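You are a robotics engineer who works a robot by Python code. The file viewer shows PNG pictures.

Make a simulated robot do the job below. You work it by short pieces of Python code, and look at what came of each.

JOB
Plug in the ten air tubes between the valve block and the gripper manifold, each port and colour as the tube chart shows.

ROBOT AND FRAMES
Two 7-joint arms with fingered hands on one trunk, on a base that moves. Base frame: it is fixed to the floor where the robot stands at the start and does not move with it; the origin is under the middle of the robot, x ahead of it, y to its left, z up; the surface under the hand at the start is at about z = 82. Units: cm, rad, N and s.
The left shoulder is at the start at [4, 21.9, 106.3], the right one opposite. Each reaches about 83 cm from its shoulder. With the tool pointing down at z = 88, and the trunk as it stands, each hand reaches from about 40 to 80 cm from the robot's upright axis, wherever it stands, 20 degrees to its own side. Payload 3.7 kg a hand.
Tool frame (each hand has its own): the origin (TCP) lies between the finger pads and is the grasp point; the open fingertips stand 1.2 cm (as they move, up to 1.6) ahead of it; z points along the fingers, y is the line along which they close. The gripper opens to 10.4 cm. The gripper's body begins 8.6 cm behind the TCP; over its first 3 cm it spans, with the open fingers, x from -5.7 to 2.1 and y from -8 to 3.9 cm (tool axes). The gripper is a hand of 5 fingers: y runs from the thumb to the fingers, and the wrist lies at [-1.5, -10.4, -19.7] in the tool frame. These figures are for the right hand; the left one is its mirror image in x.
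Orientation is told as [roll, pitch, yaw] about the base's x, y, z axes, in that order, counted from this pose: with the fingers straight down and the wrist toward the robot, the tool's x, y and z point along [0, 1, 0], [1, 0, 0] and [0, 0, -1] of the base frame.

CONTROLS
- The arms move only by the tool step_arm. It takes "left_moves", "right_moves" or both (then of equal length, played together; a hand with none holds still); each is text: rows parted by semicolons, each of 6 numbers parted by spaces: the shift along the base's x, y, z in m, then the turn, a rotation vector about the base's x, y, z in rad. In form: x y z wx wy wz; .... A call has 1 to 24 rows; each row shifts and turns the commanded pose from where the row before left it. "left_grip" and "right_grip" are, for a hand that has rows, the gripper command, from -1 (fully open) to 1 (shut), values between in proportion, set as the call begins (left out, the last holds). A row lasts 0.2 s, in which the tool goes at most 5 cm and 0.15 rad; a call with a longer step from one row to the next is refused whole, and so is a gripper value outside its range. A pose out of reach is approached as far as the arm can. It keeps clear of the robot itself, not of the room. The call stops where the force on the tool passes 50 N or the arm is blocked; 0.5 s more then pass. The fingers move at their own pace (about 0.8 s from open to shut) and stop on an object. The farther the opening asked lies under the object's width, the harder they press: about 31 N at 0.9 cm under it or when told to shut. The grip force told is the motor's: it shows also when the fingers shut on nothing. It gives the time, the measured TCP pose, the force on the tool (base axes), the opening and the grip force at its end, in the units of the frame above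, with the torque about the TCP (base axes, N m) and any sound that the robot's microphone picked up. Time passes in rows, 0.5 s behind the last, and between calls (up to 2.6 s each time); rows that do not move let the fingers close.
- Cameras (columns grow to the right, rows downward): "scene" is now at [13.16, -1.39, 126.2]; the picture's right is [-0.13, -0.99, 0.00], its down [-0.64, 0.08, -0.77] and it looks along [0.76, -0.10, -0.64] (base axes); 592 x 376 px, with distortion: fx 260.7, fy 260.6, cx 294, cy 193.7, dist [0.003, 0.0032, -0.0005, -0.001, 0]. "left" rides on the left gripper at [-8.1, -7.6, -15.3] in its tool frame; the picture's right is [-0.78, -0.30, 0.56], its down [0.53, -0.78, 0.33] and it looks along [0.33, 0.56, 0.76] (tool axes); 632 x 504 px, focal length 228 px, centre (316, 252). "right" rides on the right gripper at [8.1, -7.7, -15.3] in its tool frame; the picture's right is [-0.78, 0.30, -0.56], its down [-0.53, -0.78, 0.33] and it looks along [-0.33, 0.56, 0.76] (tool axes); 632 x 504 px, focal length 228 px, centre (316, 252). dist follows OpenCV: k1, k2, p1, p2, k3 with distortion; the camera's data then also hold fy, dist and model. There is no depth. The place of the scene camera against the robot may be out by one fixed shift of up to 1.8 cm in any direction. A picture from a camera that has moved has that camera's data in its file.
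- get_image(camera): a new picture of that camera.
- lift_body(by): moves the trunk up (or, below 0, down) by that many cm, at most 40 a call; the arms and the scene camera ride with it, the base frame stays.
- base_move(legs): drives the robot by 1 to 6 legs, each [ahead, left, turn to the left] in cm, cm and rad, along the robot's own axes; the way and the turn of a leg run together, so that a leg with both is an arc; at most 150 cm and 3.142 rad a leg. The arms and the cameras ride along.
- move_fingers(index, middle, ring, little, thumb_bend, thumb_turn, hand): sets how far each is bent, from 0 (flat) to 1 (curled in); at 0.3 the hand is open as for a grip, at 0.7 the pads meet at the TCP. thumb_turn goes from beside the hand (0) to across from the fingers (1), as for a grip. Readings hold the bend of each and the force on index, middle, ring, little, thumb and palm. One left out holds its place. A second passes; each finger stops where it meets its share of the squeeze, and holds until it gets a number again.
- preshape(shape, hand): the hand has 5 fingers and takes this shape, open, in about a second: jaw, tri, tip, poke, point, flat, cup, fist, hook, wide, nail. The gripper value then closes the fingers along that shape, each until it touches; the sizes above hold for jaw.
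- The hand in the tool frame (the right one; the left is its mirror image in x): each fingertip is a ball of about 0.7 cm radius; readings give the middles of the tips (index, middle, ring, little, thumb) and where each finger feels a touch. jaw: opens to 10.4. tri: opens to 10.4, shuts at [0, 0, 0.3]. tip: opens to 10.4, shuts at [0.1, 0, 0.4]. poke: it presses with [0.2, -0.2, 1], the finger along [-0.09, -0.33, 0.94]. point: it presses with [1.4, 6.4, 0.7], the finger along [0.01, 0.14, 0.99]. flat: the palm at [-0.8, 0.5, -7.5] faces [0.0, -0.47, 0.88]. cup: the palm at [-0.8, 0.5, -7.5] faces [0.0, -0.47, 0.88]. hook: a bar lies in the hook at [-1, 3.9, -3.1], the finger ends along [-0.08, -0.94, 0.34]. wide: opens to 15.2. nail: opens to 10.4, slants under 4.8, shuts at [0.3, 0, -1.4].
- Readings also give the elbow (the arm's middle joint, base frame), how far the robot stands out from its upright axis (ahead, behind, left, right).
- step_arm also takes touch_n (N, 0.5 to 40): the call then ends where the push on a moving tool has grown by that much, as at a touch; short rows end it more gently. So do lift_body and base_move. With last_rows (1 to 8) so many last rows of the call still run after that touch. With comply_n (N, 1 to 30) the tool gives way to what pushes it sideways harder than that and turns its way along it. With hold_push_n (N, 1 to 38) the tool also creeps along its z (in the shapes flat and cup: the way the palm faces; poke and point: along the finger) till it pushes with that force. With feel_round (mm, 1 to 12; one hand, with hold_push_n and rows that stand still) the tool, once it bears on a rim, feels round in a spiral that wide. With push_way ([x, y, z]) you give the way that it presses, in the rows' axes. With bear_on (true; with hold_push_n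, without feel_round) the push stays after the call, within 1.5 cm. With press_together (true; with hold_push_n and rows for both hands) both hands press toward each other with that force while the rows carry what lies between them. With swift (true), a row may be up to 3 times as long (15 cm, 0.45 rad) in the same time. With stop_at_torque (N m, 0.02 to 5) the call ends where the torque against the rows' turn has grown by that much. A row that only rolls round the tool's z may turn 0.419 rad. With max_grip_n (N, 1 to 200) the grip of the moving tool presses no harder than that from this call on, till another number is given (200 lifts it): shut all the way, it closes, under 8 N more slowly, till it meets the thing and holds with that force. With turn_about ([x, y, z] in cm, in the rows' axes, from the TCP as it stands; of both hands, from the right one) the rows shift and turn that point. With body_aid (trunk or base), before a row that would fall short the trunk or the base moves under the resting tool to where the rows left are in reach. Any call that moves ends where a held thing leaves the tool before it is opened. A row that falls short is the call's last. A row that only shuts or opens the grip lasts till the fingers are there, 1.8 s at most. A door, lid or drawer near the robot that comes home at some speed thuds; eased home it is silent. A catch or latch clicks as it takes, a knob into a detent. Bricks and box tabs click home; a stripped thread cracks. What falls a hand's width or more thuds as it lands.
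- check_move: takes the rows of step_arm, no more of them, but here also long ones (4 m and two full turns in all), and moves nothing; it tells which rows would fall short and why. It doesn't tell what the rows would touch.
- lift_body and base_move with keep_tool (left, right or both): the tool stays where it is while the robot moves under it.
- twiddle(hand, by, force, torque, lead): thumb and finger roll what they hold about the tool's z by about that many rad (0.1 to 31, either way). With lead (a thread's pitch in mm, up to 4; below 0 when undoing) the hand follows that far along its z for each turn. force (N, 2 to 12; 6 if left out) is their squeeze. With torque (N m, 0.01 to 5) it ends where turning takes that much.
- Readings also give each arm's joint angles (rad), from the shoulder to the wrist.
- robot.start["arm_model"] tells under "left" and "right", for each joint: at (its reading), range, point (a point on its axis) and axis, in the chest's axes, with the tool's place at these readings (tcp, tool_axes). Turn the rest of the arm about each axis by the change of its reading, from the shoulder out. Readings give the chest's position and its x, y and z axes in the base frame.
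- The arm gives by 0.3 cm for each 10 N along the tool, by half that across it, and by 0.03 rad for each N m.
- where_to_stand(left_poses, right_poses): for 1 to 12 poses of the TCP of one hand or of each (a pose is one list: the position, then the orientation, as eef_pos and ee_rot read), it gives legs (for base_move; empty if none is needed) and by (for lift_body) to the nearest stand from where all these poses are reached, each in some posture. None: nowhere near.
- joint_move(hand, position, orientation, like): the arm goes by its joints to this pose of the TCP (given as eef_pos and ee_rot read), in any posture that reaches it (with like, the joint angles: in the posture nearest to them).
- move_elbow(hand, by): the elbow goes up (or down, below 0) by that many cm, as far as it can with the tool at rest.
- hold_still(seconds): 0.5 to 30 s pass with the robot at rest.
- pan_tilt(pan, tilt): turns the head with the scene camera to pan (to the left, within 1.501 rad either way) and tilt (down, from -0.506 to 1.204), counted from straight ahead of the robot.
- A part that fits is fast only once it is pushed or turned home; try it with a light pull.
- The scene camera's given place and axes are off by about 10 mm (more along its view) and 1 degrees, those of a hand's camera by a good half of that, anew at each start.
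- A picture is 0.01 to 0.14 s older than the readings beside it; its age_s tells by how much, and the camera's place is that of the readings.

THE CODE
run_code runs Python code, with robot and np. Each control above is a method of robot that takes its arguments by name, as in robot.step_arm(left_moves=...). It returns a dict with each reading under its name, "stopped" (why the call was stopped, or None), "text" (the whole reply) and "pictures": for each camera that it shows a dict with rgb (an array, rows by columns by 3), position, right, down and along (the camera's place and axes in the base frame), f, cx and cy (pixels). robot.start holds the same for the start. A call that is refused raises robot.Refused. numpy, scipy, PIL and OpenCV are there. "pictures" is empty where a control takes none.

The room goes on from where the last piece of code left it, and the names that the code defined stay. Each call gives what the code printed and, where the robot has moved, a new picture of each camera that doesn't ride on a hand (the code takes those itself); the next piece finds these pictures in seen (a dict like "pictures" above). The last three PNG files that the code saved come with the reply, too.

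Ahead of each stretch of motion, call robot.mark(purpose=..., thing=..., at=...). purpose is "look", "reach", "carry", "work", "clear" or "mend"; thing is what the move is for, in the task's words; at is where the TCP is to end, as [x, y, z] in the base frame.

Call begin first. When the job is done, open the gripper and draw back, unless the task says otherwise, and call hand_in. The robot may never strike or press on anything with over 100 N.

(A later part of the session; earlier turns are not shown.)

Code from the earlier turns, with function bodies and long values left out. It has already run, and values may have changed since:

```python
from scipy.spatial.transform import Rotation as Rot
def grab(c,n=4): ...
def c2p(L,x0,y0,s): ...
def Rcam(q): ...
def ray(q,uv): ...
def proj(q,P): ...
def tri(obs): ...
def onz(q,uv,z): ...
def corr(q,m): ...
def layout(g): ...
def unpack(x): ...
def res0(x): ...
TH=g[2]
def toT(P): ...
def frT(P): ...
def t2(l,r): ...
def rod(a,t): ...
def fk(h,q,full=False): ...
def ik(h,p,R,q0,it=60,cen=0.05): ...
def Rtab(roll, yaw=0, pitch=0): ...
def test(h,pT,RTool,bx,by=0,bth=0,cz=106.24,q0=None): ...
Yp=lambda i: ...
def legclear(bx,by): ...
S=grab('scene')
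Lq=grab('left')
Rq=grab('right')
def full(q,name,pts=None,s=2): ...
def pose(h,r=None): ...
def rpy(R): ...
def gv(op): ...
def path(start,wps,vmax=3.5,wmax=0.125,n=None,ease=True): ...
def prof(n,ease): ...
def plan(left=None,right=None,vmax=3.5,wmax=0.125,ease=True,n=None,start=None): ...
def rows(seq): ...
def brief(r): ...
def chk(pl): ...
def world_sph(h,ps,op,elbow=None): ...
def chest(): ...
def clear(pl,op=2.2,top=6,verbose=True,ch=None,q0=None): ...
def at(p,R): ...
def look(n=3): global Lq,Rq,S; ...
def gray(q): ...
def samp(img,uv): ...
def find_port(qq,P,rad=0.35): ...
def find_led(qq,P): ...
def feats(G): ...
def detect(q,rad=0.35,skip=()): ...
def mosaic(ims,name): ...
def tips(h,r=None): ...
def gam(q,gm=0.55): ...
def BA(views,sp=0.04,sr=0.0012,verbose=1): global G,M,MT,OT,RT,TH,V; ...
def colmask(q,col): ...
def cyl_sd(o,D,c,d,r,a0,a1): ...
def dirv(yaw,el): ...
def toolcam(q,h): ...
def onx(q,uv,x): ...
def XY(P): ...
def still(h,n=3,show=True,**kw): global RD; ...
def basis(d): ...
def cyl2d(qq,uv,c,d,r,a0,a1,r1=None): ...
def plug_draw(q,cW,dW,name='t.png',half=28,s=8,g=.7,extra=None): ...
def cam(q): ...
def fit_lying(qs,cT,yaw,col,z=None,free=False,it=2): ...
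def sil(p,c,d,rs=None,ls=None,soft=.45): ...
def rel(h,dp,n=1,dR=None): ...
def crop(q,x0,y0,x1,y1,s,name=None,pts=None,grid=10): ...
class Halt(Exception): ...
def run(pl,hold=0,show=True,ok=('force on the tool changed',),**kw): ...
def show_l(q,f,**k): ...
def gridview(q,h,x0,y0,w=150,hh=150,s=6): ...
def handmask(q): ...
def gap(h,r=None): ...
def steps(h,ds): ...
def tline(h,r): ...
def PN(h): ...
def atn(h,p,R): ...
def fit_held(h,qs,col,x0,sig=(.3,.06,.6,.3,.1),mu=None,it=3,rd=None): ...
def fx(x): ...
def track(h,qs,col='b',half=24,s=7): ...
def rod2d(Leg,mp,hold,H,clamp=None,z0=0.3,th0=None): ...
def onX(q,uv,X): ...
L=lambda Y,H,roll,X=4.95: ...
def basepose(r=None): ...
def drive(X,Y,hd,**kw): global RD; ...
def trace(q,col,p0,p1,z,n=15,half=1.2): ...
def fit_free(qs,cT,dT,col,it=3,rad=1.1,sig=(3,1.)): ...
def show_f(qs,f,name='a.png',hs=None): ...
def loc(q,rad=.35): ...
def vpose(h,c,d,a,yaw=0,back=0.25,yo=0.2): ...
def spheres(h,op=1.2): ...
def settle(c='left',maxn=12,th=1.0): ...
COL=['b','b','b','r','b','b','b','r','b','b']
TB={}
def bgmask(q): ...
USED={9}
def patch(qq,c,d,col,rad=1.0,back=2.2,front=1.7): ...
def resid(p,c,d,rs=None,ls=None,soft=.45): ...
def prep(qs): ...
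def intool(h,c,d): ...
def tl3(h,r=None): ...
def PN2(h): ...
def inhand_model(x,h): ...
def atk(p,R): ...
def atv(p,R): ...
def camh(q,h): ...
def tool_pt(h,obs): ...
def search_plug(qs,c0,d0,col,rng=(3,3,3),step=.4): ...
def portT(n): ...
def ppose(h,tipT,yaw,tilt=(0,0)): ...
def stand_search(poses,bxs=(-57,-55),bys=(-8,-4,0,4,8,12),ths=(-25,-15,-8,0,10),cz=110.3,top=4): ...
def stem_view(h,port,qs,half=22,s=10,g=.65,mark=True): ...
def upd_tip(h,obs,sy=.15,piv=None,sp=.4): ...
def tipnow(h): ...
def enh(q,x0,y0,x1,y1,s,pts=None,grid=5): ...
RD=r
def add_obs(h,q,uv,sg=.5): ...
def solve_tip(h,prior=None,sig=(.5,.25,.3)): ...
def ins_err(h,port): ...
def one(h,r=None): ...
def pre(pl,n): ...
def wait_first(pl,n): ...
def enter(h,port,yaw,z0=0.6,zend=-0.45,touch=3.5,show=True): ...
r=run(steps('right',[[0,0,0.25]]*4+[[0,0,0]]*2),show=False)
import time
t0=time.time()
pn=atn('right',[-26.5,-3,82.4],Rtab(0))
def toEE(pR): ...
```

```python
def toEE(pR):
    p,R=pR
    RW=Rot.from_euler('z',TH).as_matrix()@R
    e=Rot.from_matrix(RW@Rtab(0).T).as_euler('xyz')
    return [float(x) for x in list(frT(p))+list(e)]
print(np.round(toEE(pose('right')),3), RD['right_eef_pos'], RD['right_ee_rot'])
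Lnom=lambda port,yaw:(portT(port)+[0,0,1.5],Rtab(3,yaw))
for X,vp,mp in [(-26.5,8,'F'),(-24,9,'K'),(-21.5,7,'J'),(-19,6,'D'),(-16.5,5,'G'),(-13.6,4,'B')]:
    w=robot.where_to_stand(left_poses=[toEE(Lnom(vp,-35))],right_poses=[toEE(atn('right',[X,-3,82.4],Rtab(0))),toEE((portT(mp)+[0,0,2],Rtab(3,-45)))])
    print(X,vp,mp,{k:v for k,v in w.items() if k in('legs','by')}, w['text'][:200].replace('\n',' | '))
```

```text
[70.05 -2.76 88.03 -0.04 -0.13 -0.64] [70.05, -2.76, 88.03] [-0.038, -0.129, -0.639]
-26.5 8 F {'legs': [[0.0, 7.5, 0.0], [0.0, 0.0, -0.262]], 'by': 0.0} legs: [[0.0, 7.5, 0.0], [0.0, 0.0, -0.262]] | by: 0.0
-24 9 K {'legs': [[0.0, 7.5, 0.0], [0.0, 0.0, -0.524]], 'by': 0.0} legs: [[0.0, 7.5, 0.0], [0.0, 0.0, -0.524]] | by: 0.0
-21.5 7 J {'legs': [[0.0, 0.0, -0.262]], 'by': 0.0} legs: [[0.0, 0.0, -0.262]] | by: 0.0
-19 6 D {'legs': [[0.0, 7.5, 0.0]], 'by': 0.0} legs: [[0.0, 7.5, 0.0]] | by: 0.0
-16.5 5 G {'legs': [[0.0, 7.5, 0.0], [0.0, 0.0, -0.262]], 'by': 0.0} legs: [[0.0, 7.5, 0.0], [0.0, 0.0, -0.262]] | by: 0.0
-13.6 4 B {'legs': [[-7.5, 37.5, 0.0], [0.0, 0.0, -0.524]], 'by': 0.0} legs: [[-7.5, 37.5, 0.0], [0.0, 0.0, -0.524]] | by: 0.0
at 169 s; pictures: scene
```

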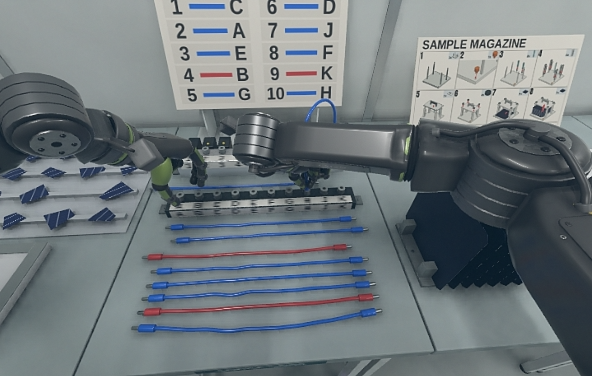

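```python
p0,R0=pose('right')
def rows_txt(h,wps):
    p,R=pose(h); out=[]
    Rz=Rot.from_euler('z',TH).as_matrix()
    for (p2,R2) in wps:
        dp=Rz@(np.asarray(p2)-p)/100; w=Rz@Rot.from_matrix(R2@R.T).as_rotvec()
        out.append(' '.join('%.4f'%x for x in list(dp)+list(w))); p,R=np.asarray(p2,float),R2
    return '; '.join(out)
for X in (-26.5,-24,-21.5,-19,-16.5):
    wps=[(p0+[0,0,3],R0),(np.array([-10,-10,93.]),Rtab(0,-25)),atn('right',[X,-3,88],Rtab(0)),atn('right',[X,-3,82.4],Rtab(0)),atn('right',[X,-3,92],Rtab(0)),atn('right',[-14,-3,102],Rtab(0,0,10))]
    c=robot.check_move(right_moves=rows_txt('right',wps))
    print(X,c['text'][:400].replace('\n',' | '))
for X in (-22,-18,-14,-10):
    wps=[(np.array([X,14,92.]),Rtab(-10,3)),(np.array([X,9,110.]),Rtab(0,0))]
    c=robot.check_move(left_moves=rows_txt('left',wps))
    print('L',X,c['text'][:400].replace('\n',' | '))
```

```text
-26.5 every row is in reach | right fingertips at the last pose, as now bent (base frame): [[55.2, 2.6, 100.5], [55.4, 0.8, 100.6], [56.2, -0.7, 107.4], [56.4, -1.9, 108.0], [54.4, 2.0, 100.9]]
-24 every row is in reach | right fingertips at the last pose, as now bent (base frame): [[55.2, 2.6, 100.5], [55.4, 0.8, 100.6], [56.2, -0.7, 107.4], [56.4, -1.9, 108.0], [54.4, 2.0, 100.9]]
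-21.5 every row is in reach | right fingertips at the last pose, as now bent (base frame): [[55.2, 2.6, 100.5], [55.4, 0.8, 100.6], [56.2, -0.7, 107.4], [56.4, -1.9, 108.0], [54.4, 2.0, 100.9]]
-19 every row is in reach | right fingertips at the last pose, as now bent (base frame): [[55.2, 2.6, 100.5], [55.4, 0.8, 100.6], [56.2, -0.7, 107.4], [56.4, -1.9, 108.0], [54.4, 2.0, 100.9]]
-16.5 every row is in reach | right fingertips at the last pose, as now bent (base frame): [[55.2, 2.6, 100.5], [55.4, 0.8, 100.6], [56.2, -0.7, 107.4], [56.4, -1.9, 108.0], [54.4, 2.0, 100.9]]
L -22 left hand would fall short: row 1, 2 (row 1: joint 4 at its end (1 is at the shoulder); short by 7.4 cm and 0.297 rad; another posture of the arm reaches the last pose; with body_aid the robot looks for a place from which the rows are in reach) | left fingertips at the last pose, as now bent (base frame): [[48.7, 12.4, 109.6], [48.4, 14.1, 109.6], [44.8, 15.3, 115.5], [44.6, 16.3, 116.2], [43.1, 12.
L -18 left hand would fall short: row 1, 2 (row 1: joint 4 at its end (1 is at the shoulder); short by 3.8 cm and 0.209 rad; another posture of the arm reaches the last pose; with body_aid the robot looks for a place from which the rows are in reach) | left fingertips at the last pose, as now bent (base frame): [[52.6, 12.9, 109.6], [52.4, 14.6, 109.6], [48.8, 15.8, 115.5], [48.5, 16.9, 116.2], [47.1, 13.
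L -14 left hand would fall short: row 1 (row 1: joint 4 at its end (1 is at the shoulder); short by 0.3 cm and 0.017 rad; another posture of the arm reaches the last pose; with body_aid the robot looks for a place from which the rows are in reach) | left fingertips at the last pose, as now bent (base frame): [[56.6, 13.5, 109.6], [56.4, 15.2, 109.6], [52.8, 16.4, 115.5], [52.5, 17.5, 116.2], [51.0, 13.6, 
L -10 every row is in reach | left fingertips at the last pose, as now bent (base frame): [[60.6, 14.0, 109.6], [60.3, 15.7, 109.6], [56.7, 16.9, 115.5], [56.5, 18.0, 116.2], [55.0, 14.2, 109.7]]
at 169 s; pictures: scene
```

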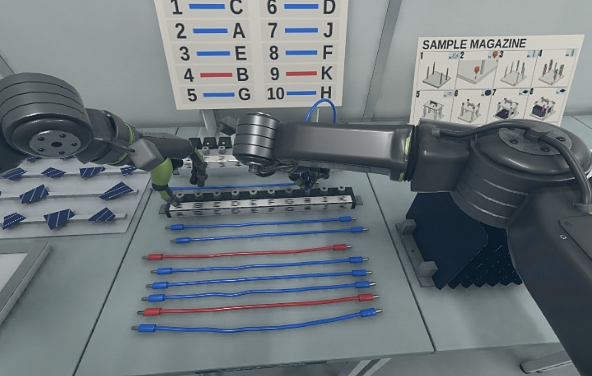

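```python
def mid_of(i,off=-3.0):
    T=TB[i]['T']; cL=TB[i]['L'][0]; cR=TB[i]['R'][0]
    y=(cL[1]+cR[1])/2+off
    x=np.interp(y,T[::-1,1],T[::-1,0])
    return np.array([x,y])
m=mid_of(8); print(m, TB[8]['L'],TB[8]['R'])
p0,R0=pose('right')
HOV=atn('right',[m[0],m[1],87.0],Rtab(0))
LW=(np.array([-10.5,21.,93.5]),Rtab(-8,0))
pl=plan(right=[(p0+[0,0,2.2],R0),(p0+[-5,-2.5,4.5],Rtab(0,-35)),(np.array([-17,-7,91.]),Rtab(0,-12)),HOV],left=[LW])
clear(pl,op=4,top=5); chk(pl)
```

```text
[-26.57  -3.01] (array([-26.51,  18.06,  82.58]), 89.6011536265647, array([0.55, 2.4 ]), 0.061307772027948355) (array([-26.53, -18.08,  82.58]), -89.84046926752369, array([0.55, 2.4 ]), 0.06497039846506236)
rows 12 [((1.1, 'ttip', 0), ('r', 'mports')), ((2.1, 'ttip', 0), ('r', 'man')), ((2.4, 'mdip', 12), ('r', 'table')), ((4.5, 'imcp/cam', 0), 'LR'), ((6.7, 'itip', 0), ('r', 'valve'))] LR (4.5, 'imcp/cam', 0) {'left': array([0.  , 0.16]), 'right': array([0.  , 0.16])}
at 169 s; pictures: scene
```

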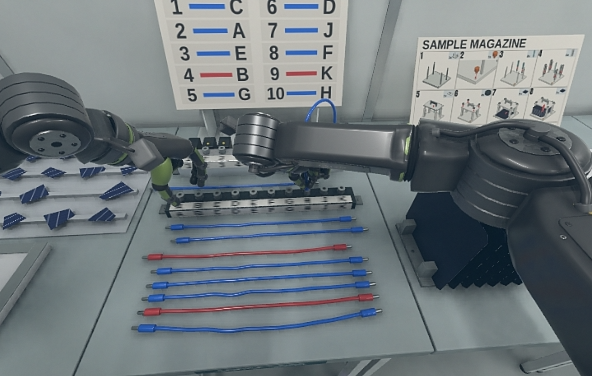

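```python
robot.mark(purpose='clear',thing='blue tube plug in manifold port H',at=list(frT(p0+[-5,-2.5,4.5])))
def split(pl,k):
    return {h:v[:k+1] for h,v in pl.items()},{h:v[k:] for h,v in pl.items()}
r=run(wait_first(pl,2),right_grip=gv(4.0),show=False); one('right',r); one('left',r)
robot.mark(purpose='reach',thing='blue tube for 8-F',at=list(frT(atn('right',[m[0],m[1],82.4],Rtab(0))[0])))
RD=robot.preshape(shape='nail',hand='right')
look(3); prep([S,Lq,Rq]); print(brief(RD))
full(Rq,'a.png',s=2); full(Lq,'b.png',s=2)
T=trace(Rq,'b',[m[0],m[1]+5],[m[0],m[1]-3],82.33,n=9); print(T)
```

```text
t174.4 right p [-26.76  -3.42  85.88] F [0.1, -0.6, -1.1] mean None ff [0.0, 0.1, 0.0, 0.1, 0.1, 0.0] stop  {}
t174.4 left p [-10.45  21.19  93.54] F [0.3, 0.9, 0.0] mean None ff [0.0, 0.0, 0.0, 0.0, 0.0, 0.0] stop  {}
t=175.3 stopped=None
  l p[-10.48  21.21  93.52] rpy[-7.8 -0.1 -0.1] F[ 0.2 -0.  -0.1] T[ 0.02 -0.01  0.01] op3.90 gf0.0 ff[0.0, 0.1, 0.0, 0.0, 0.1, 0.0] elb[-38.  49. 110.]
  r p[-26.72  -3.43  85.92] rpy[-0.1 -0.4 -0.1] F[-0.4 -0.1  0. ] T[ 0.02  0.01 -0.08] op9.63 gf0.0 ff[0.1, 0.0, 0.0, 0.0, 0.0, 0.1] elb[-23. -30. 110.]
[[-27.5    1.99]
 [-27.52   0.99]
 [-27.54  -0.01]
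 [-27.55  -1.01]
 [-27.57  -2.01]
 [-27.57  -3.01]
 [-27.55  -4.01]
 [-27.53  -5.01]
 [-27.5   -6.01]]
at 179 s; pictures: scene, a.png, b.png
```

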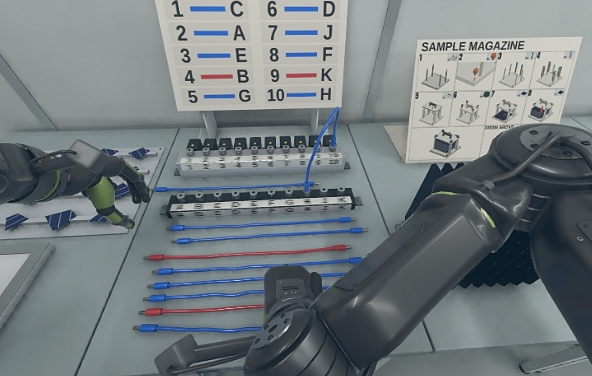

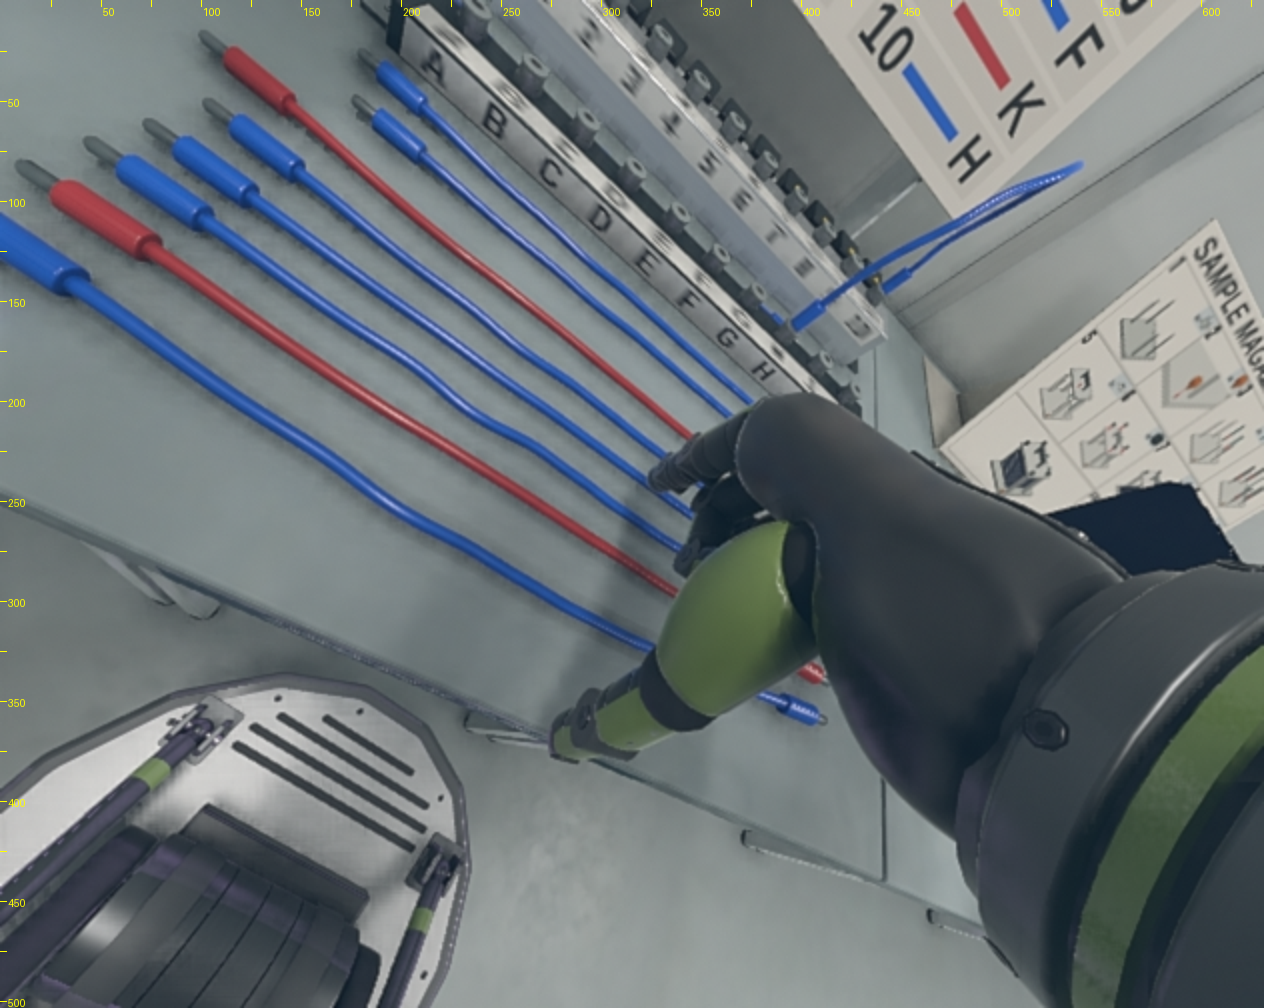

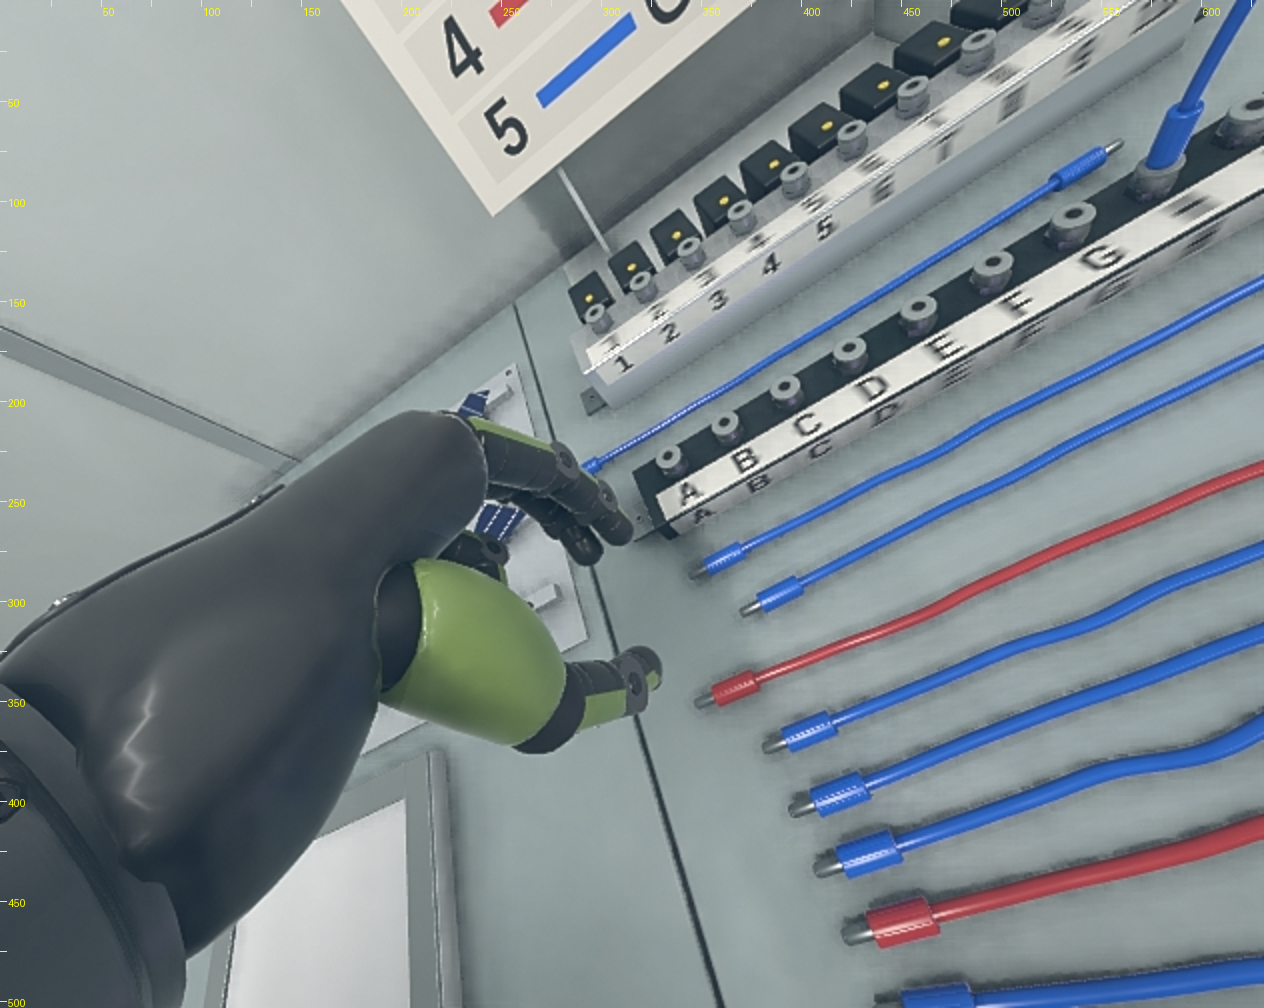

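```python
print(Rq['e'],len(Rq['obs']),Lq['e'],len(Lq['obs']))
for i in (7,6,5):
    mm=mid_of(i,2.0)
    print(i,mm,trace(Rq,COL[i],[mm[0],mm[1]+2],[mm[0],mm[1]-2],82.33,n=3).ravel())
print(trace(S,'b',[-27,14],[-27.5,4],82.33,n=6).ravel())
print(trace(Rq,'b',[-27,14],[-27.5,4],82.33,n=6).ravel())
print(RD['right_fingertips'])
```

```text
[ 0.02 -0.01 -0.04  0.    0.    0.  ] 10 [ 0.05 -0.12 -0.04 -0.    0.   -0.  ] 23
7 [-23.96   2.  ] [-24.04   4.   -24.02   2.   -24.04  -0.  ]
6 [-21.37   2.  ] [-21.71   4.   -21.42   2.   -21.5   -0.  ]
5 [-18.98   2.01] [-19.1    4.01 -19.04   2.01 -19.06   0.01]
[-26.67  14.   -26.91  12.   -27.05  10.   -27.21   8.   -27.52   6.   -27.57   4.  ]
[-26.7   14.   -26.94  12.   -27.06  10.   -27.21   8.   -27.52   6.   -27.58   4.  ]
[[0.23, 5.63, 0.28], [-0.89, -0.37, -4.38], [-2.49, -0.77, -5.57], [-3.72, -0.8, -6.21], [0.09, -5.92, 0.16]]
at 179 s; pictures: none, as the robot has not moved
```

```python
def nail_pick(h,xy,yaw=0):
    R=Rtab(0,yaw)
    a=atn(h,[xy[0],xy[1],83.7],R)
    p,_=pose(h)
    pl=plan(**{h:[((p+a[0])/2*[1,1,0]+[0,0,p[2]-0.8],R),a]},n=5)
    r=run(pl,show=False,**{h+'_grip':gv(1.6)})
    p,_=pose(h); e=a[0]-p; print('err',e,'op',r[h+'_opening'])
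    pl=steps(h,[[e[0],e[1],-0.3],[0,0,-0.35],[0,0,-0.35],[0,0,-0.3],[0,0,-0.2]])
    r=run(pl,show=False,touch_n=2); one(h,r)
    r=still(h,4,show=False,max_grip_n=7,hold_push_n=2,push_way=[0,0,-1],**{h+'_grip':1}); one(h,r); print(tl3(h))
    return r
m=np.array([-27.57,-3.0])
r=nail_pick('right',m)
look(2); crop(Rq,240,230,400,370,6,'a.png')
```

```text
err [ 0.05 -0.01  0.07] op 2.52
t183.7 right p [-27.39  -3.31  81.56] F [-0.3, -0.3, 0.5] mean None ff [0.0, 0.1, 0.0, 0.0, 0.0, 0.0] stop stopped in row 5 (right hand): the force on the tool changed {}
t186.2 right p [-27.62  -3.21  81.46] F [-0.7, 0.0, 2.0] mean [-0.46, -0.56, 2.57] ff [0.0, 0.0, 0.0, 0.0, 0.0, 0.0] stop  {}
t186.2 gf 6.9 ff [0.0, 0.0, 0.0, 0.0, 0.0, 0.0] tips [[0.49, 0.26, -1.4], [-0.86, -0.36, -5.82], [0.26, -1.11, -1.43]] touch []
at 186 s; pictures: scene, a.png
```

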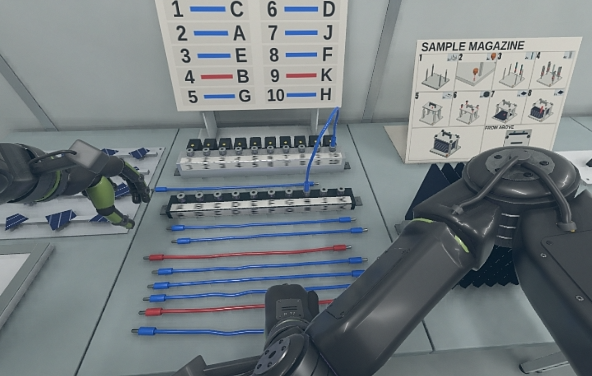

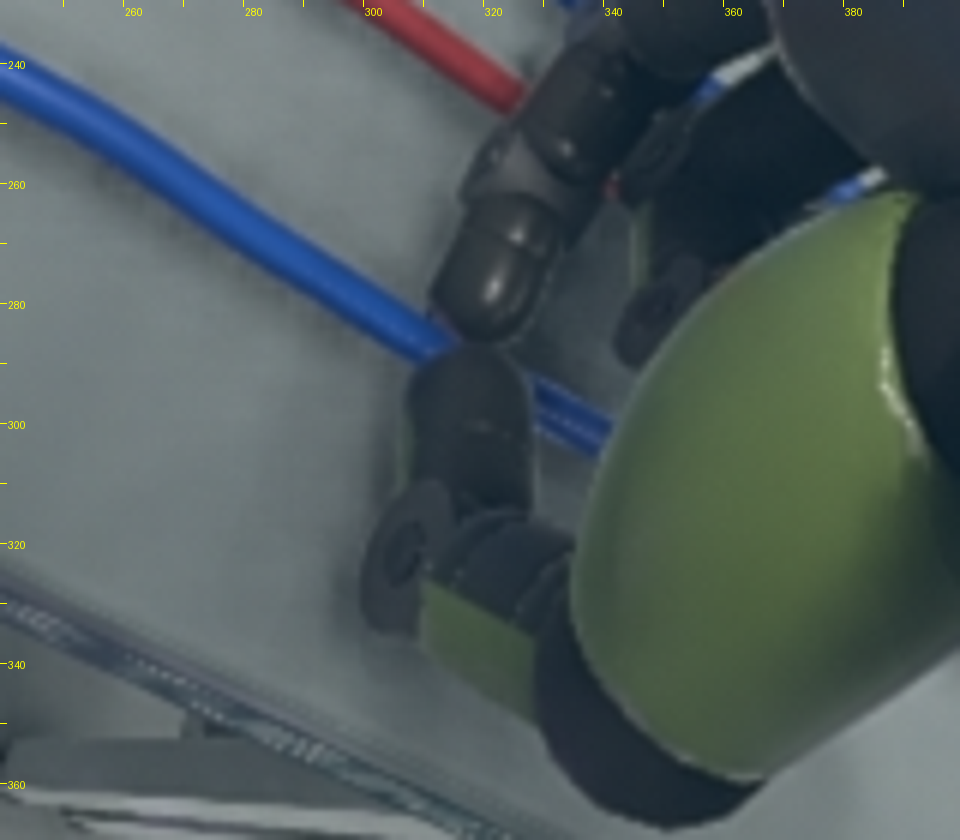

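```python
robot.mark(purpose='carry',thing='blue tube for 8-F, lifted so its plugs hang',at=list(frT(atn('right',[-12,-3,105],Rtab(0,0,10))[0])))
r=run(steps('right',[[0,0,0.6],[0,0,0.8],[0,0,0.9],[0,0,1.2],[0,0,1.2]]),show=False); one('right',r); print(tl3('right'))
look(2); crop(Rq,200,200,420,380,5,'a.png')
```

```text
t187.8 right p [-27.43  -3.22  86.02] F [0.2, 0.6, 0.2] mean None ff [0.1, 0.1, 0.0, 0.0, 0.0, 0.0] stop  {}
t187.8 gf 6.9 ff [0.1, 0.1, 0.0, 0.0, 0.0, 0.0] tips [[0.39, 0.27, -1.26], [-0.89, -0.28, -5.9], [0.26, -1.11, -1.43]] touch []
at 188 s; pictures: scene, a.png
```

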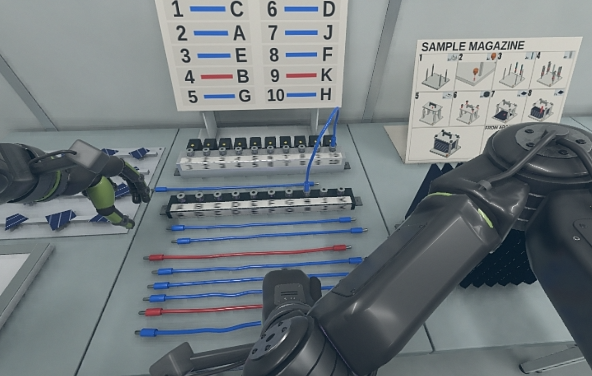

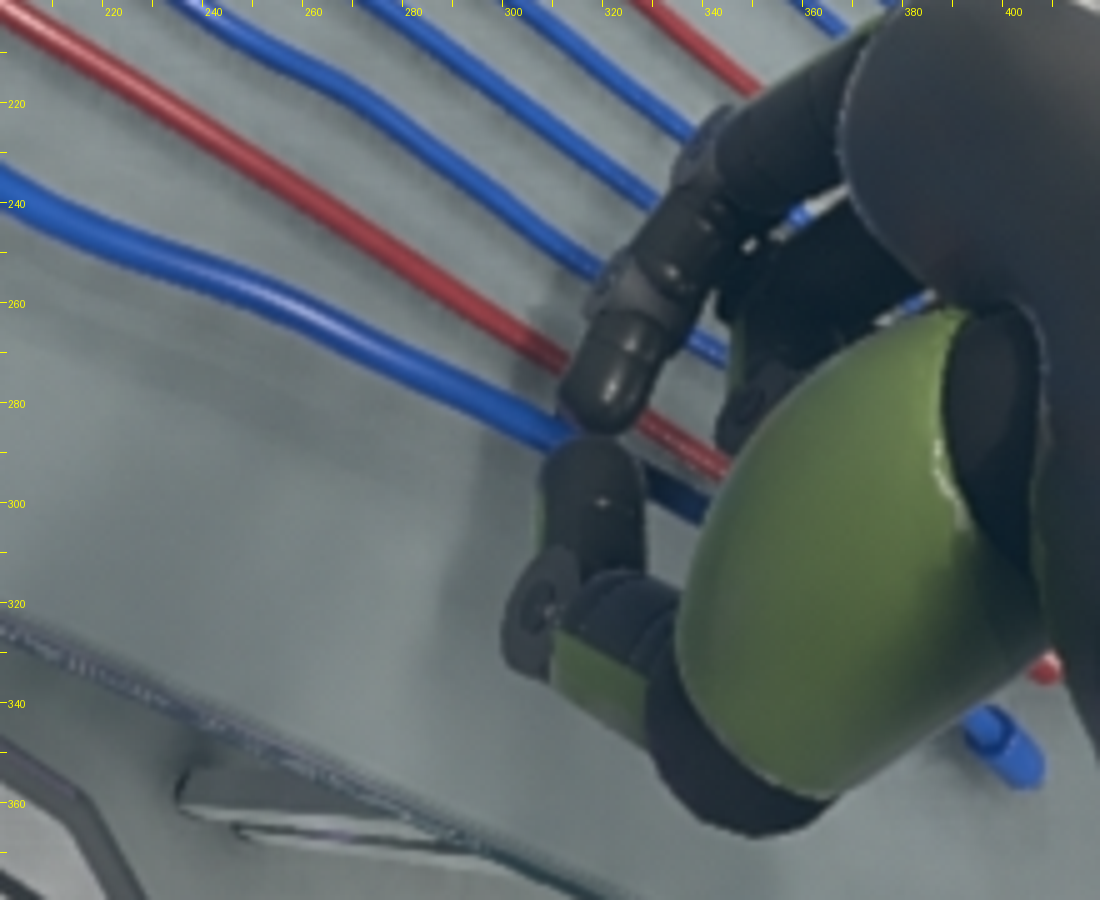

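```python
USED.add(8)
c=np.array([-12,12.5,91.5]); d=np.array([0,np.sin(np.radians(30)),-np.cos(np.radians(30))])
for a in (15,25):
  gp=vpose('left',c,d,a,yaw=0,back=0.45); print('a',a,gp[0],rpy(gp[1]))
  for roll,yaw,pitch in [(0,0,0),(0,0,10),(10,0,0),(15,0,0),(0,0,-10)]:
    UP=atn('right',[-12,-3,105],Rtab(roll,yaw,pitch))
    pl=plan(right=[atn('right',[-27,-3,97],Rtab(0)),UP],left=[gp])
    pl={h:[v[0],v[-1]] for h,v in pl.items()}
    print(roll,yaw,pitch,end=' '); clear(pl,op=4,top=1)
```

```text
a 15 [-12.2   12.18  92.23] [15.  0.  0.]
0 0 0 rows 1 [((1.4, 'cam/tip2', 1), 'LR')] LR (1.4, 'cam/tip2', 1) {'left': array([0.  , 0.14]), 'right': array([0.  , 0.14])}
0 0 10 rows 1 [((1.6, 'cam/tip2', 1), 'LR')] LR (1.6, 'cam/tip2', 1) {'left': array([0.  , 0.14]), 'right': array([0.  , 0.14])}
10 0 0 rows 1 [((1.5, 'cam/tip2', 1), 'LR')] LR (1.5, 'cam/tip2', 1) {'left': array([0.  , 0.14]), 'right': array([0.  , 0.14])}
15 0 0 rows 1 [((1.5, 'cam/tip2', 1), 'LR')] LR (1.5, 'cam/tip2', 1) {'left': array([0.  , 0.14]), 'right': array([0.  , 0.14])}
0 0 -10 rows 1 [((-0.1, 'wrist/cam', 1), 'LR')] LR (-0.1, 'wrist/cam', 1) {'left': array([0.  , 0.14]), 'right': array([0.  , 0.14])}
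a 25 [-12.2   12.24  92.24] [5. 0. 0.]
0 0 0 rows 1 [((3.3, 'wrist/cam', 1), 'LR')] LR (3.3, 'wrist/cam', 1) {'left': array([0. , 0.1]), 'right': array([0.  , 0.14])}
0 0 10 rows 1 [((3.6, 'cam/tip2', 1), 'LR')] LR (3.6, 'cam/tip2', 1) {'left': array([0. , 0.1]), 'right': array([0.  , 0.14])}
10 0 0 rows 1 [((3.8, 'cam/tip2', 1), 'LR')] LR (3.8, 'cam/tip2', 1) {'left': array([0. , 0.1]), 'right': array([0.  , 0.14])}
15 0 0 rows 1 [((3.8, 'cam/tip2', 1), 'LR')] LR (3.8, 'cam/tip2', 1) {'left': array([0. , 0.1]), 'right': array([0.  , 0.14])}
0 0 -10 rows 1 [((1.8, 'wrist/cam', 1), 'LR')] LR (1.8, 'wrist/cam', 1) {'left': array([0. , 0.1]), 'right': array([0.  , 0.14])}
at 188 s; pictures: none, as the robot has not moved
```

```python
UP=atn('right',[-12,-3.5,105],Rtab(5,0,10))
pl=plan(right=[atn('right',[-27,-3,96],Rtab(0)),atn('right',[-22,-3,103],Rtab(2,0,4)),UP],vmax=3.0)
clear(pl,op=4,top=3); chk(pl)
r=run(pl,hold=2,show=False); one('right',r); print(tl3('right'))
settle('left')
look(3); prep([S,Lq,Rq])
full(Lq,'a.png',s=2); full(S,'b.png',s=2)
```

```text
rows 11 [((4.6, 'tip2', 0), ('r', 'table')), ((11.2, 'cam/cam', 9), 'LR'), ((12.2, 'fa3', 0), ('r', 'stack'))] LR (11.2, 'cam/cam', 9) {'left': array([0.  , 0.17]), 'right': array([0.  , 0.13])}
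t190.9 right p [-12.17  -3.65 103.63] F [-0.3, 0.4, 0.2] mean [0.21, -0.17, -0.19] ff [0.0, 0.0, 0.0, 0.0, 0.0, 0.1] stop  {}
t190.9 gf 7.3 ff [0.0, 0.0, 0.0, 0.0, 0.0, 0.1] tips [[0.66, 0.37, -1.33], [-0.89, -0.28, -5.9], [0.36, -1.2, -1.35]] touch []
at 195 s; pictures: scene, a.png, b.png
```

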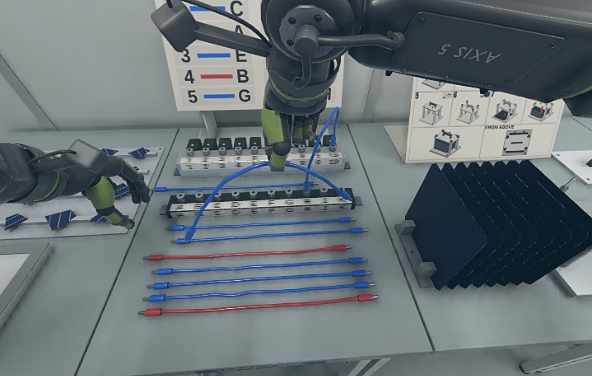

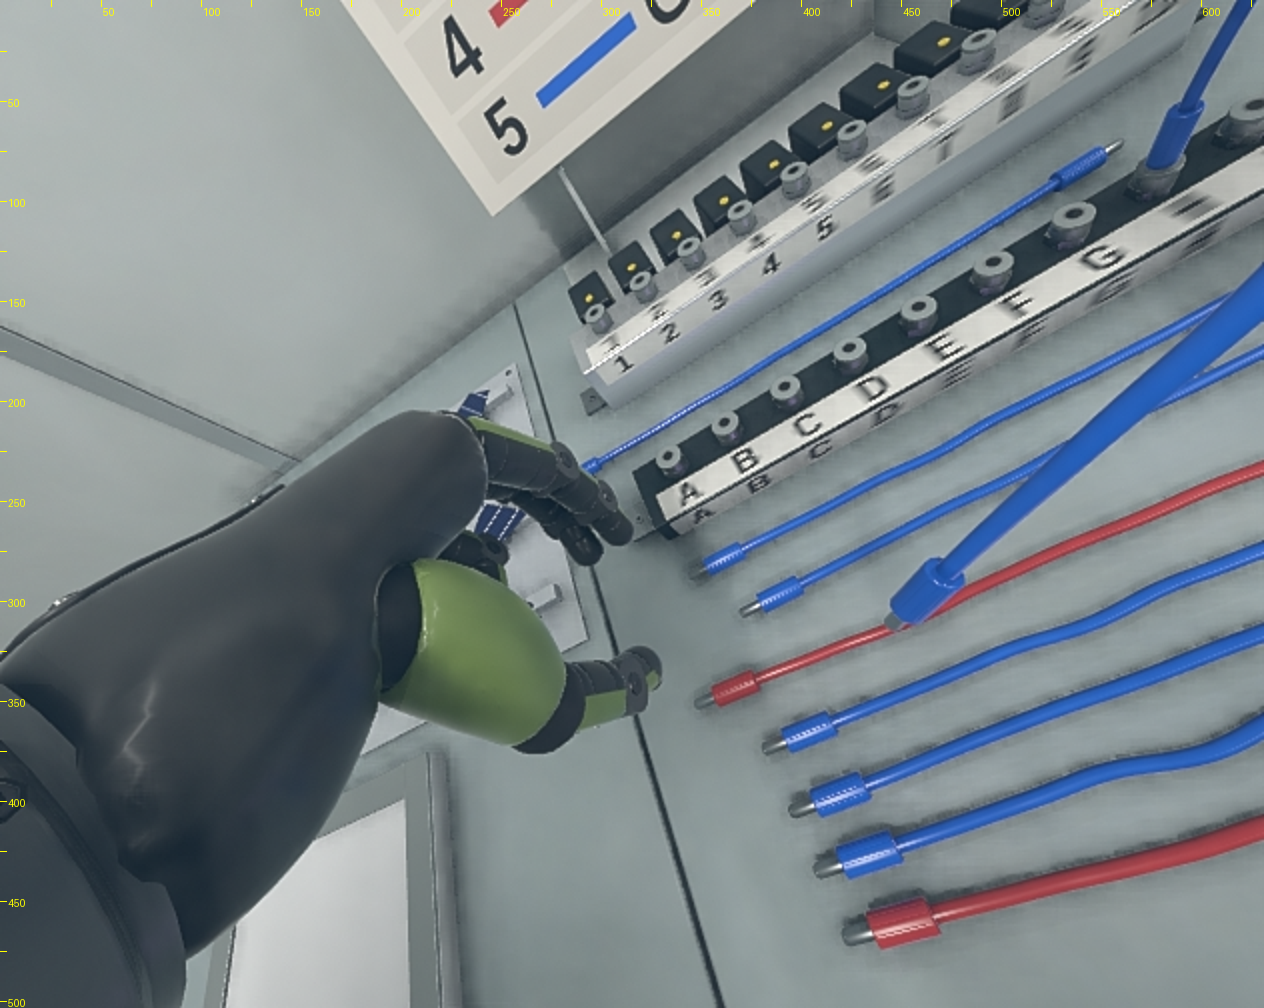

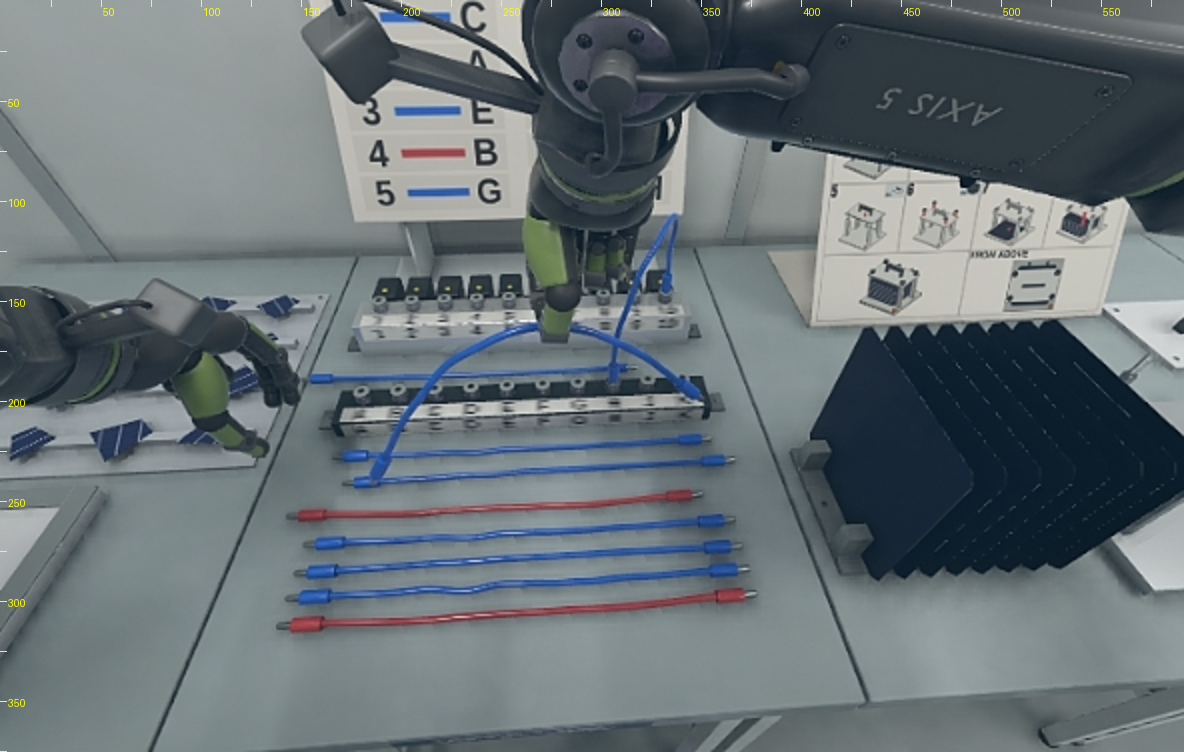

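```python
def tri_T(obs):
    X=tri([(cam(q),uv) for q,uv in obs])
    return X
try:
    X=tri_T([(S,(191,232.5)),(Lq,(463.5,296))]); print(X)
except Exception as e: print('err',e)
c0=np.array([-14,12.5,91.5]); d0=np.array([0,0.5,-0.87])
o=search_plug([S,Lq,Rq],c0,d0,'b',rng=(3,3,3)); print(o)
```

```text
(array([53.04, 16.23, 91.33]), [0.5389095336000445, 1.2897953042741968])
(array([-14.2,  11.5,  91.3]), np.float64(6.278286622895081))
at 195 s; pictures: none, as the robot has not moved
```

```python
f=fit_free([S,Lq,Rq],o[0],d0,'b'); print(f)
show_f([S,Lq,Rq],f)
```

```text
(array([-14.44,  11.48,  91.53]), array([-0.09,  0.55, -0.83]), 0.05543938658817848)
at 195 s; pictures: a.png
```

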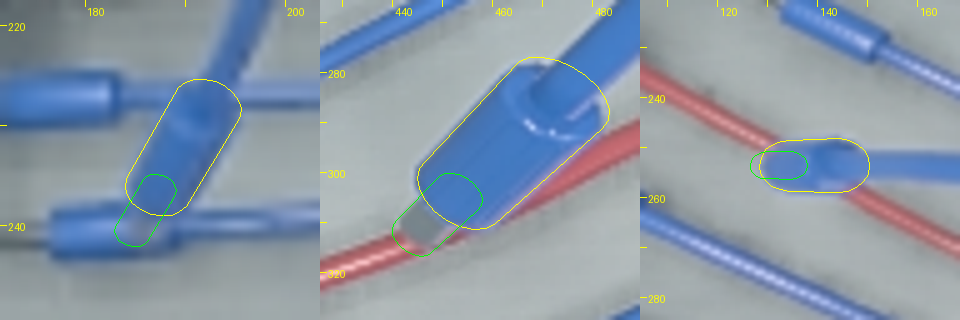

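```python
c,d=f[0],f[1]
for a,yaw in [(20,0),(20,5),(24,0),(24,5),(20,-6)]:
    gp=vpose('left',c,d,a,yaw=yaw,back=0.45,yo=0.1)
    pre_=(gp[0]+gp[1][:,0]*3.0,gp[1])
    pl=plan(left=[pre_,gp],vmax=2.5)
    print(a,yaw,gp[0],rpy(gp[1]),intool('left',c,d) if False else '')
    clear(pl,op=4,top=2); chk(pl)
```

```text
20 0 [-14.47  11.15  92.25] [13.51  4.39  2.9 ] 
rows 7 [((1.8, 'cam/tip2', 7), 'LR'), ((9.0, 'mdip', 0), ('l', 'man'))] LR (1.8, 'cam/tip2', 7) {'left': array([0.  , 0.06]), 'right': array([0.  , 0.57])}
20 5 [-14.48  11.14  92.25] [13.7   2.07  6.38] 
rows 7 [((1.4, 'cam/tip2', 7), 'LR'), ((9.0, 'mdip', 0), ('l', 'man'))] LR (1.4, 'cam/tip2', 7) {'left': array([0.  , 0.04]), 'right': array([0.  , 0.57])}
24 0 [-14.47  11.17  92.26] [9.51 4.39 2.9 ] 
rows 7 [((2.4, 'cam/tip2', 7), 'LR'), ((8.9, 'mdip', 7), ('l', 'table'))] LR (2.4, 'cam/tip2', 7) {'left': array([0.  , 0.05]), 'right': array([0.  , 0.57])}
24 5 [-14.48  11.16  92.25] [9.7  2.07 6.38] 
rows 7 [((2.0, 'cam/tip2', 7), 'LR'), ((9.0, 'mdip', 0), ('l', 'man'))] LR (2.0, 'cam/tip2', 7) {'left': array([0.  , 0.03]), 'right': array([0.  , 0.57])}
20 -6 [-14.46  11.15  92.25] [13.08  7.17 -1.36] 
rows 7 [((2.3, 'cam/tip2', 7), 'LR'), ((8.9, 'mdip', 7), ('l', 'table'))] LR (2.3, 'cam/tip2', 7) {'left': array([0.  , 0.08]), 'right': array([0.  , 0.57])}
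at 195 s; pictures: scene
```

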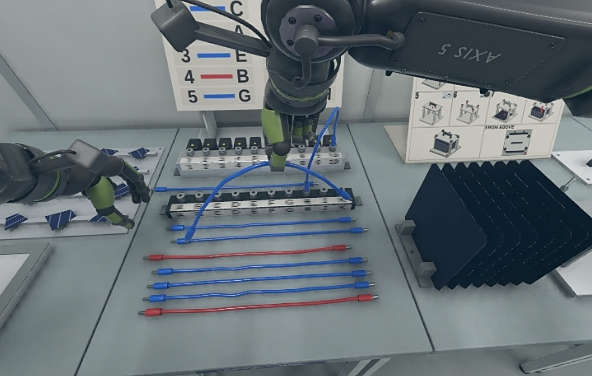

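```python
gp=vpose('left',c,d,21,yaw=-4,back=0.45,yo=0.1)
pre_=(gp[0]+gp[1][:,0]*3.0,gp[1])
pl=plan(left=[pre_,gp],vmax=2.5)
robot.mark(purpose='reach',thing='left plug of the blue tube for 8-F',at=list(frT(gp[0])))
r=run(pl,hold=1,show=False,left_grip=gv(3.2)); one('left',r); print(gp[0]-pose('left')[0])
look(3); prep([S,Lq,Rq])
f=fit_free([S,Lq,Rq],c,d,'b'); print(f); print(intool('left',f[0],f[1]))
show_f([S,Lq,Rq],f); print(RD['left_fingertips'],RD['left_bend'])
```

```text
t197.0 left p [-14.39  11.1   92.32] F [1.2, -1.0, 0.3] mean None ff [0.0, 0.0, 0.0, 0.0, 0.1, 0.0] stop  {}
[-0.07  0.06 -0.07]
(array([-14.25,  11.56,  91.4 ]), array([-0.24,  0.4 , -0.89]), 0.05874462770095658)
centre [0.26 0.23 0.98] dir [ 0.2  -0.15  0.97]; axis at z=.35: [0.13 0.33], -0.65 from centre; a=11.4
[[-0.95, 2.27, 0.39], [0.91, 2.23, 0.34], [2.53, -0.75, -5.59], [3.59, -0.79, -6.14], [-0.06, -2.44, 0.29]] [0.57, 0.58, 0.95, 0.96, 0.57, 1.0]
at 197 s; pictures: scene, a.png
```

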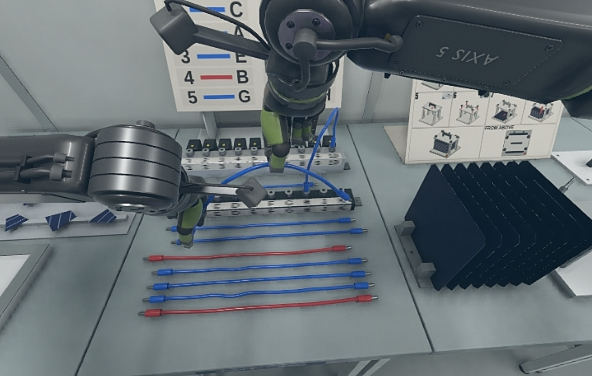

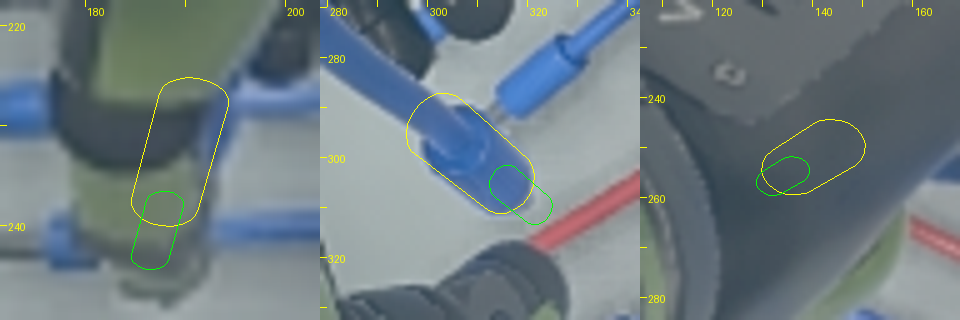

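```python
print(intool('left',c,d))
show_f([Lq],(c,d,0))
crop(Lq,250,230,370,350,7,'b.png')
```

```text
centre [0.2  0.03 0.85] dir [ 0.36 -0.    0.93]; axis at z=.35: [0.01 0.03], -0.54 from centre; a=21.1
at 197 s; pictures: a.png, b.png
```

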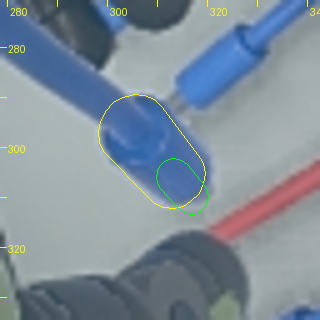

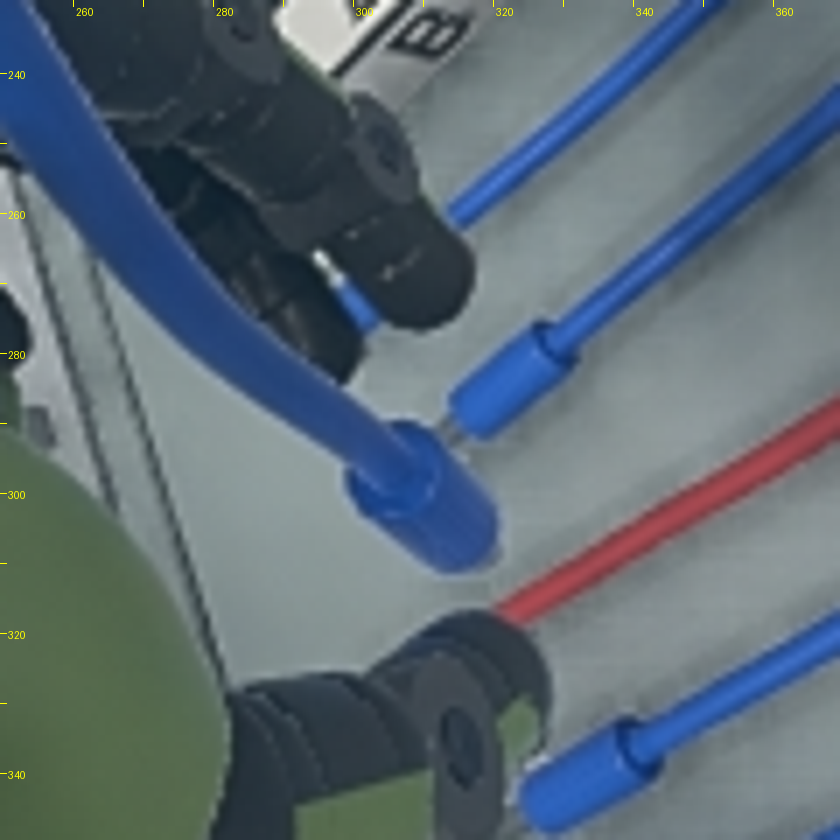

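```python
RD=robot.move_fingers(index=0.688,middle=0.688,thumb_bend=0.735,hand='left')
print(tl3('left'), RD['left_bend'], RD['stopped'])
look(3); prep([S,Lq,Rq])
mosaic([enh(Lq,280,265,340,325,8),enh(S,170,212,210,252,12)],'a.png')
```

```text
t198.3 gf 0.7 ff [1.0, 0.3, 0.1, 0.0, 1.3, 0.0] tips [[-0.69, 1.59, 0.45], [1.1, 1.35, 0.43], [-0.26, -0.5, 0.16]] touch [[-0.4, 1.08, 0.34], [-0.11, 0.18, 0.16]] [0.63, 0.64, 0.95, 0.96, 0.73, 1.0] None
at 198 s; pictures: scene, a.png
```

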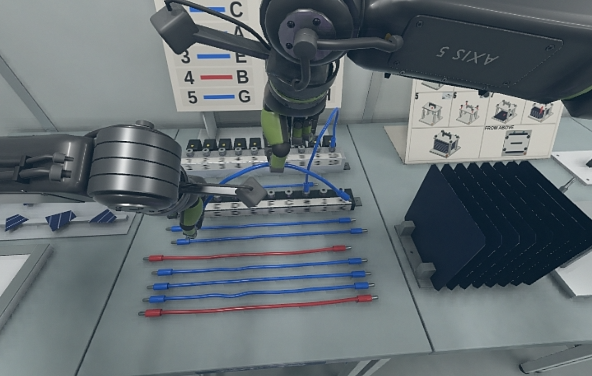

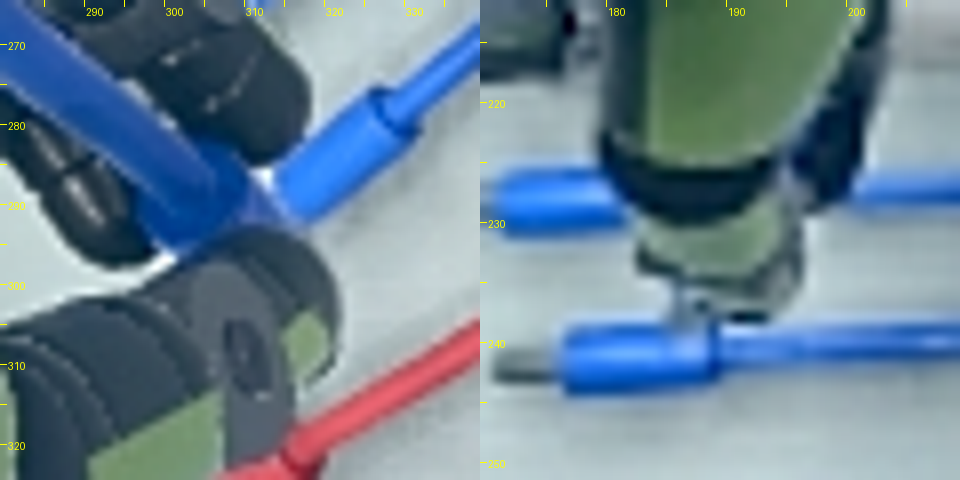

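```python
RD=robot.move_fingers(index=0.675,middle=0.675,thumb_bend=0.735,hand='left')
print(tl3('left'), RD['left_bend'], RD['stopped'])
look(3); prep([S,Lq,Rq])
mosaic([enh(Lq,280,265,340,325,8),enh(S,170,212,210,252,12)],'a.png')
```

```text
t199.7 gf 2.2 ff [2.2, 0.2, 0.0, 0.0, 2.1, 0.0] tips [[-0.57, 1.62, 0.53], [1.09, 1.04, 0.41], [0.09, -0.32, 0.13]] touch [[-0.37, 1.15, 0.5], [-0.07, 0.18, 0.21]] [0.61, 0.67, 0.95, 0.96, 0.72, 1.0] None
at 200 s; pictures: scene, a.png
```

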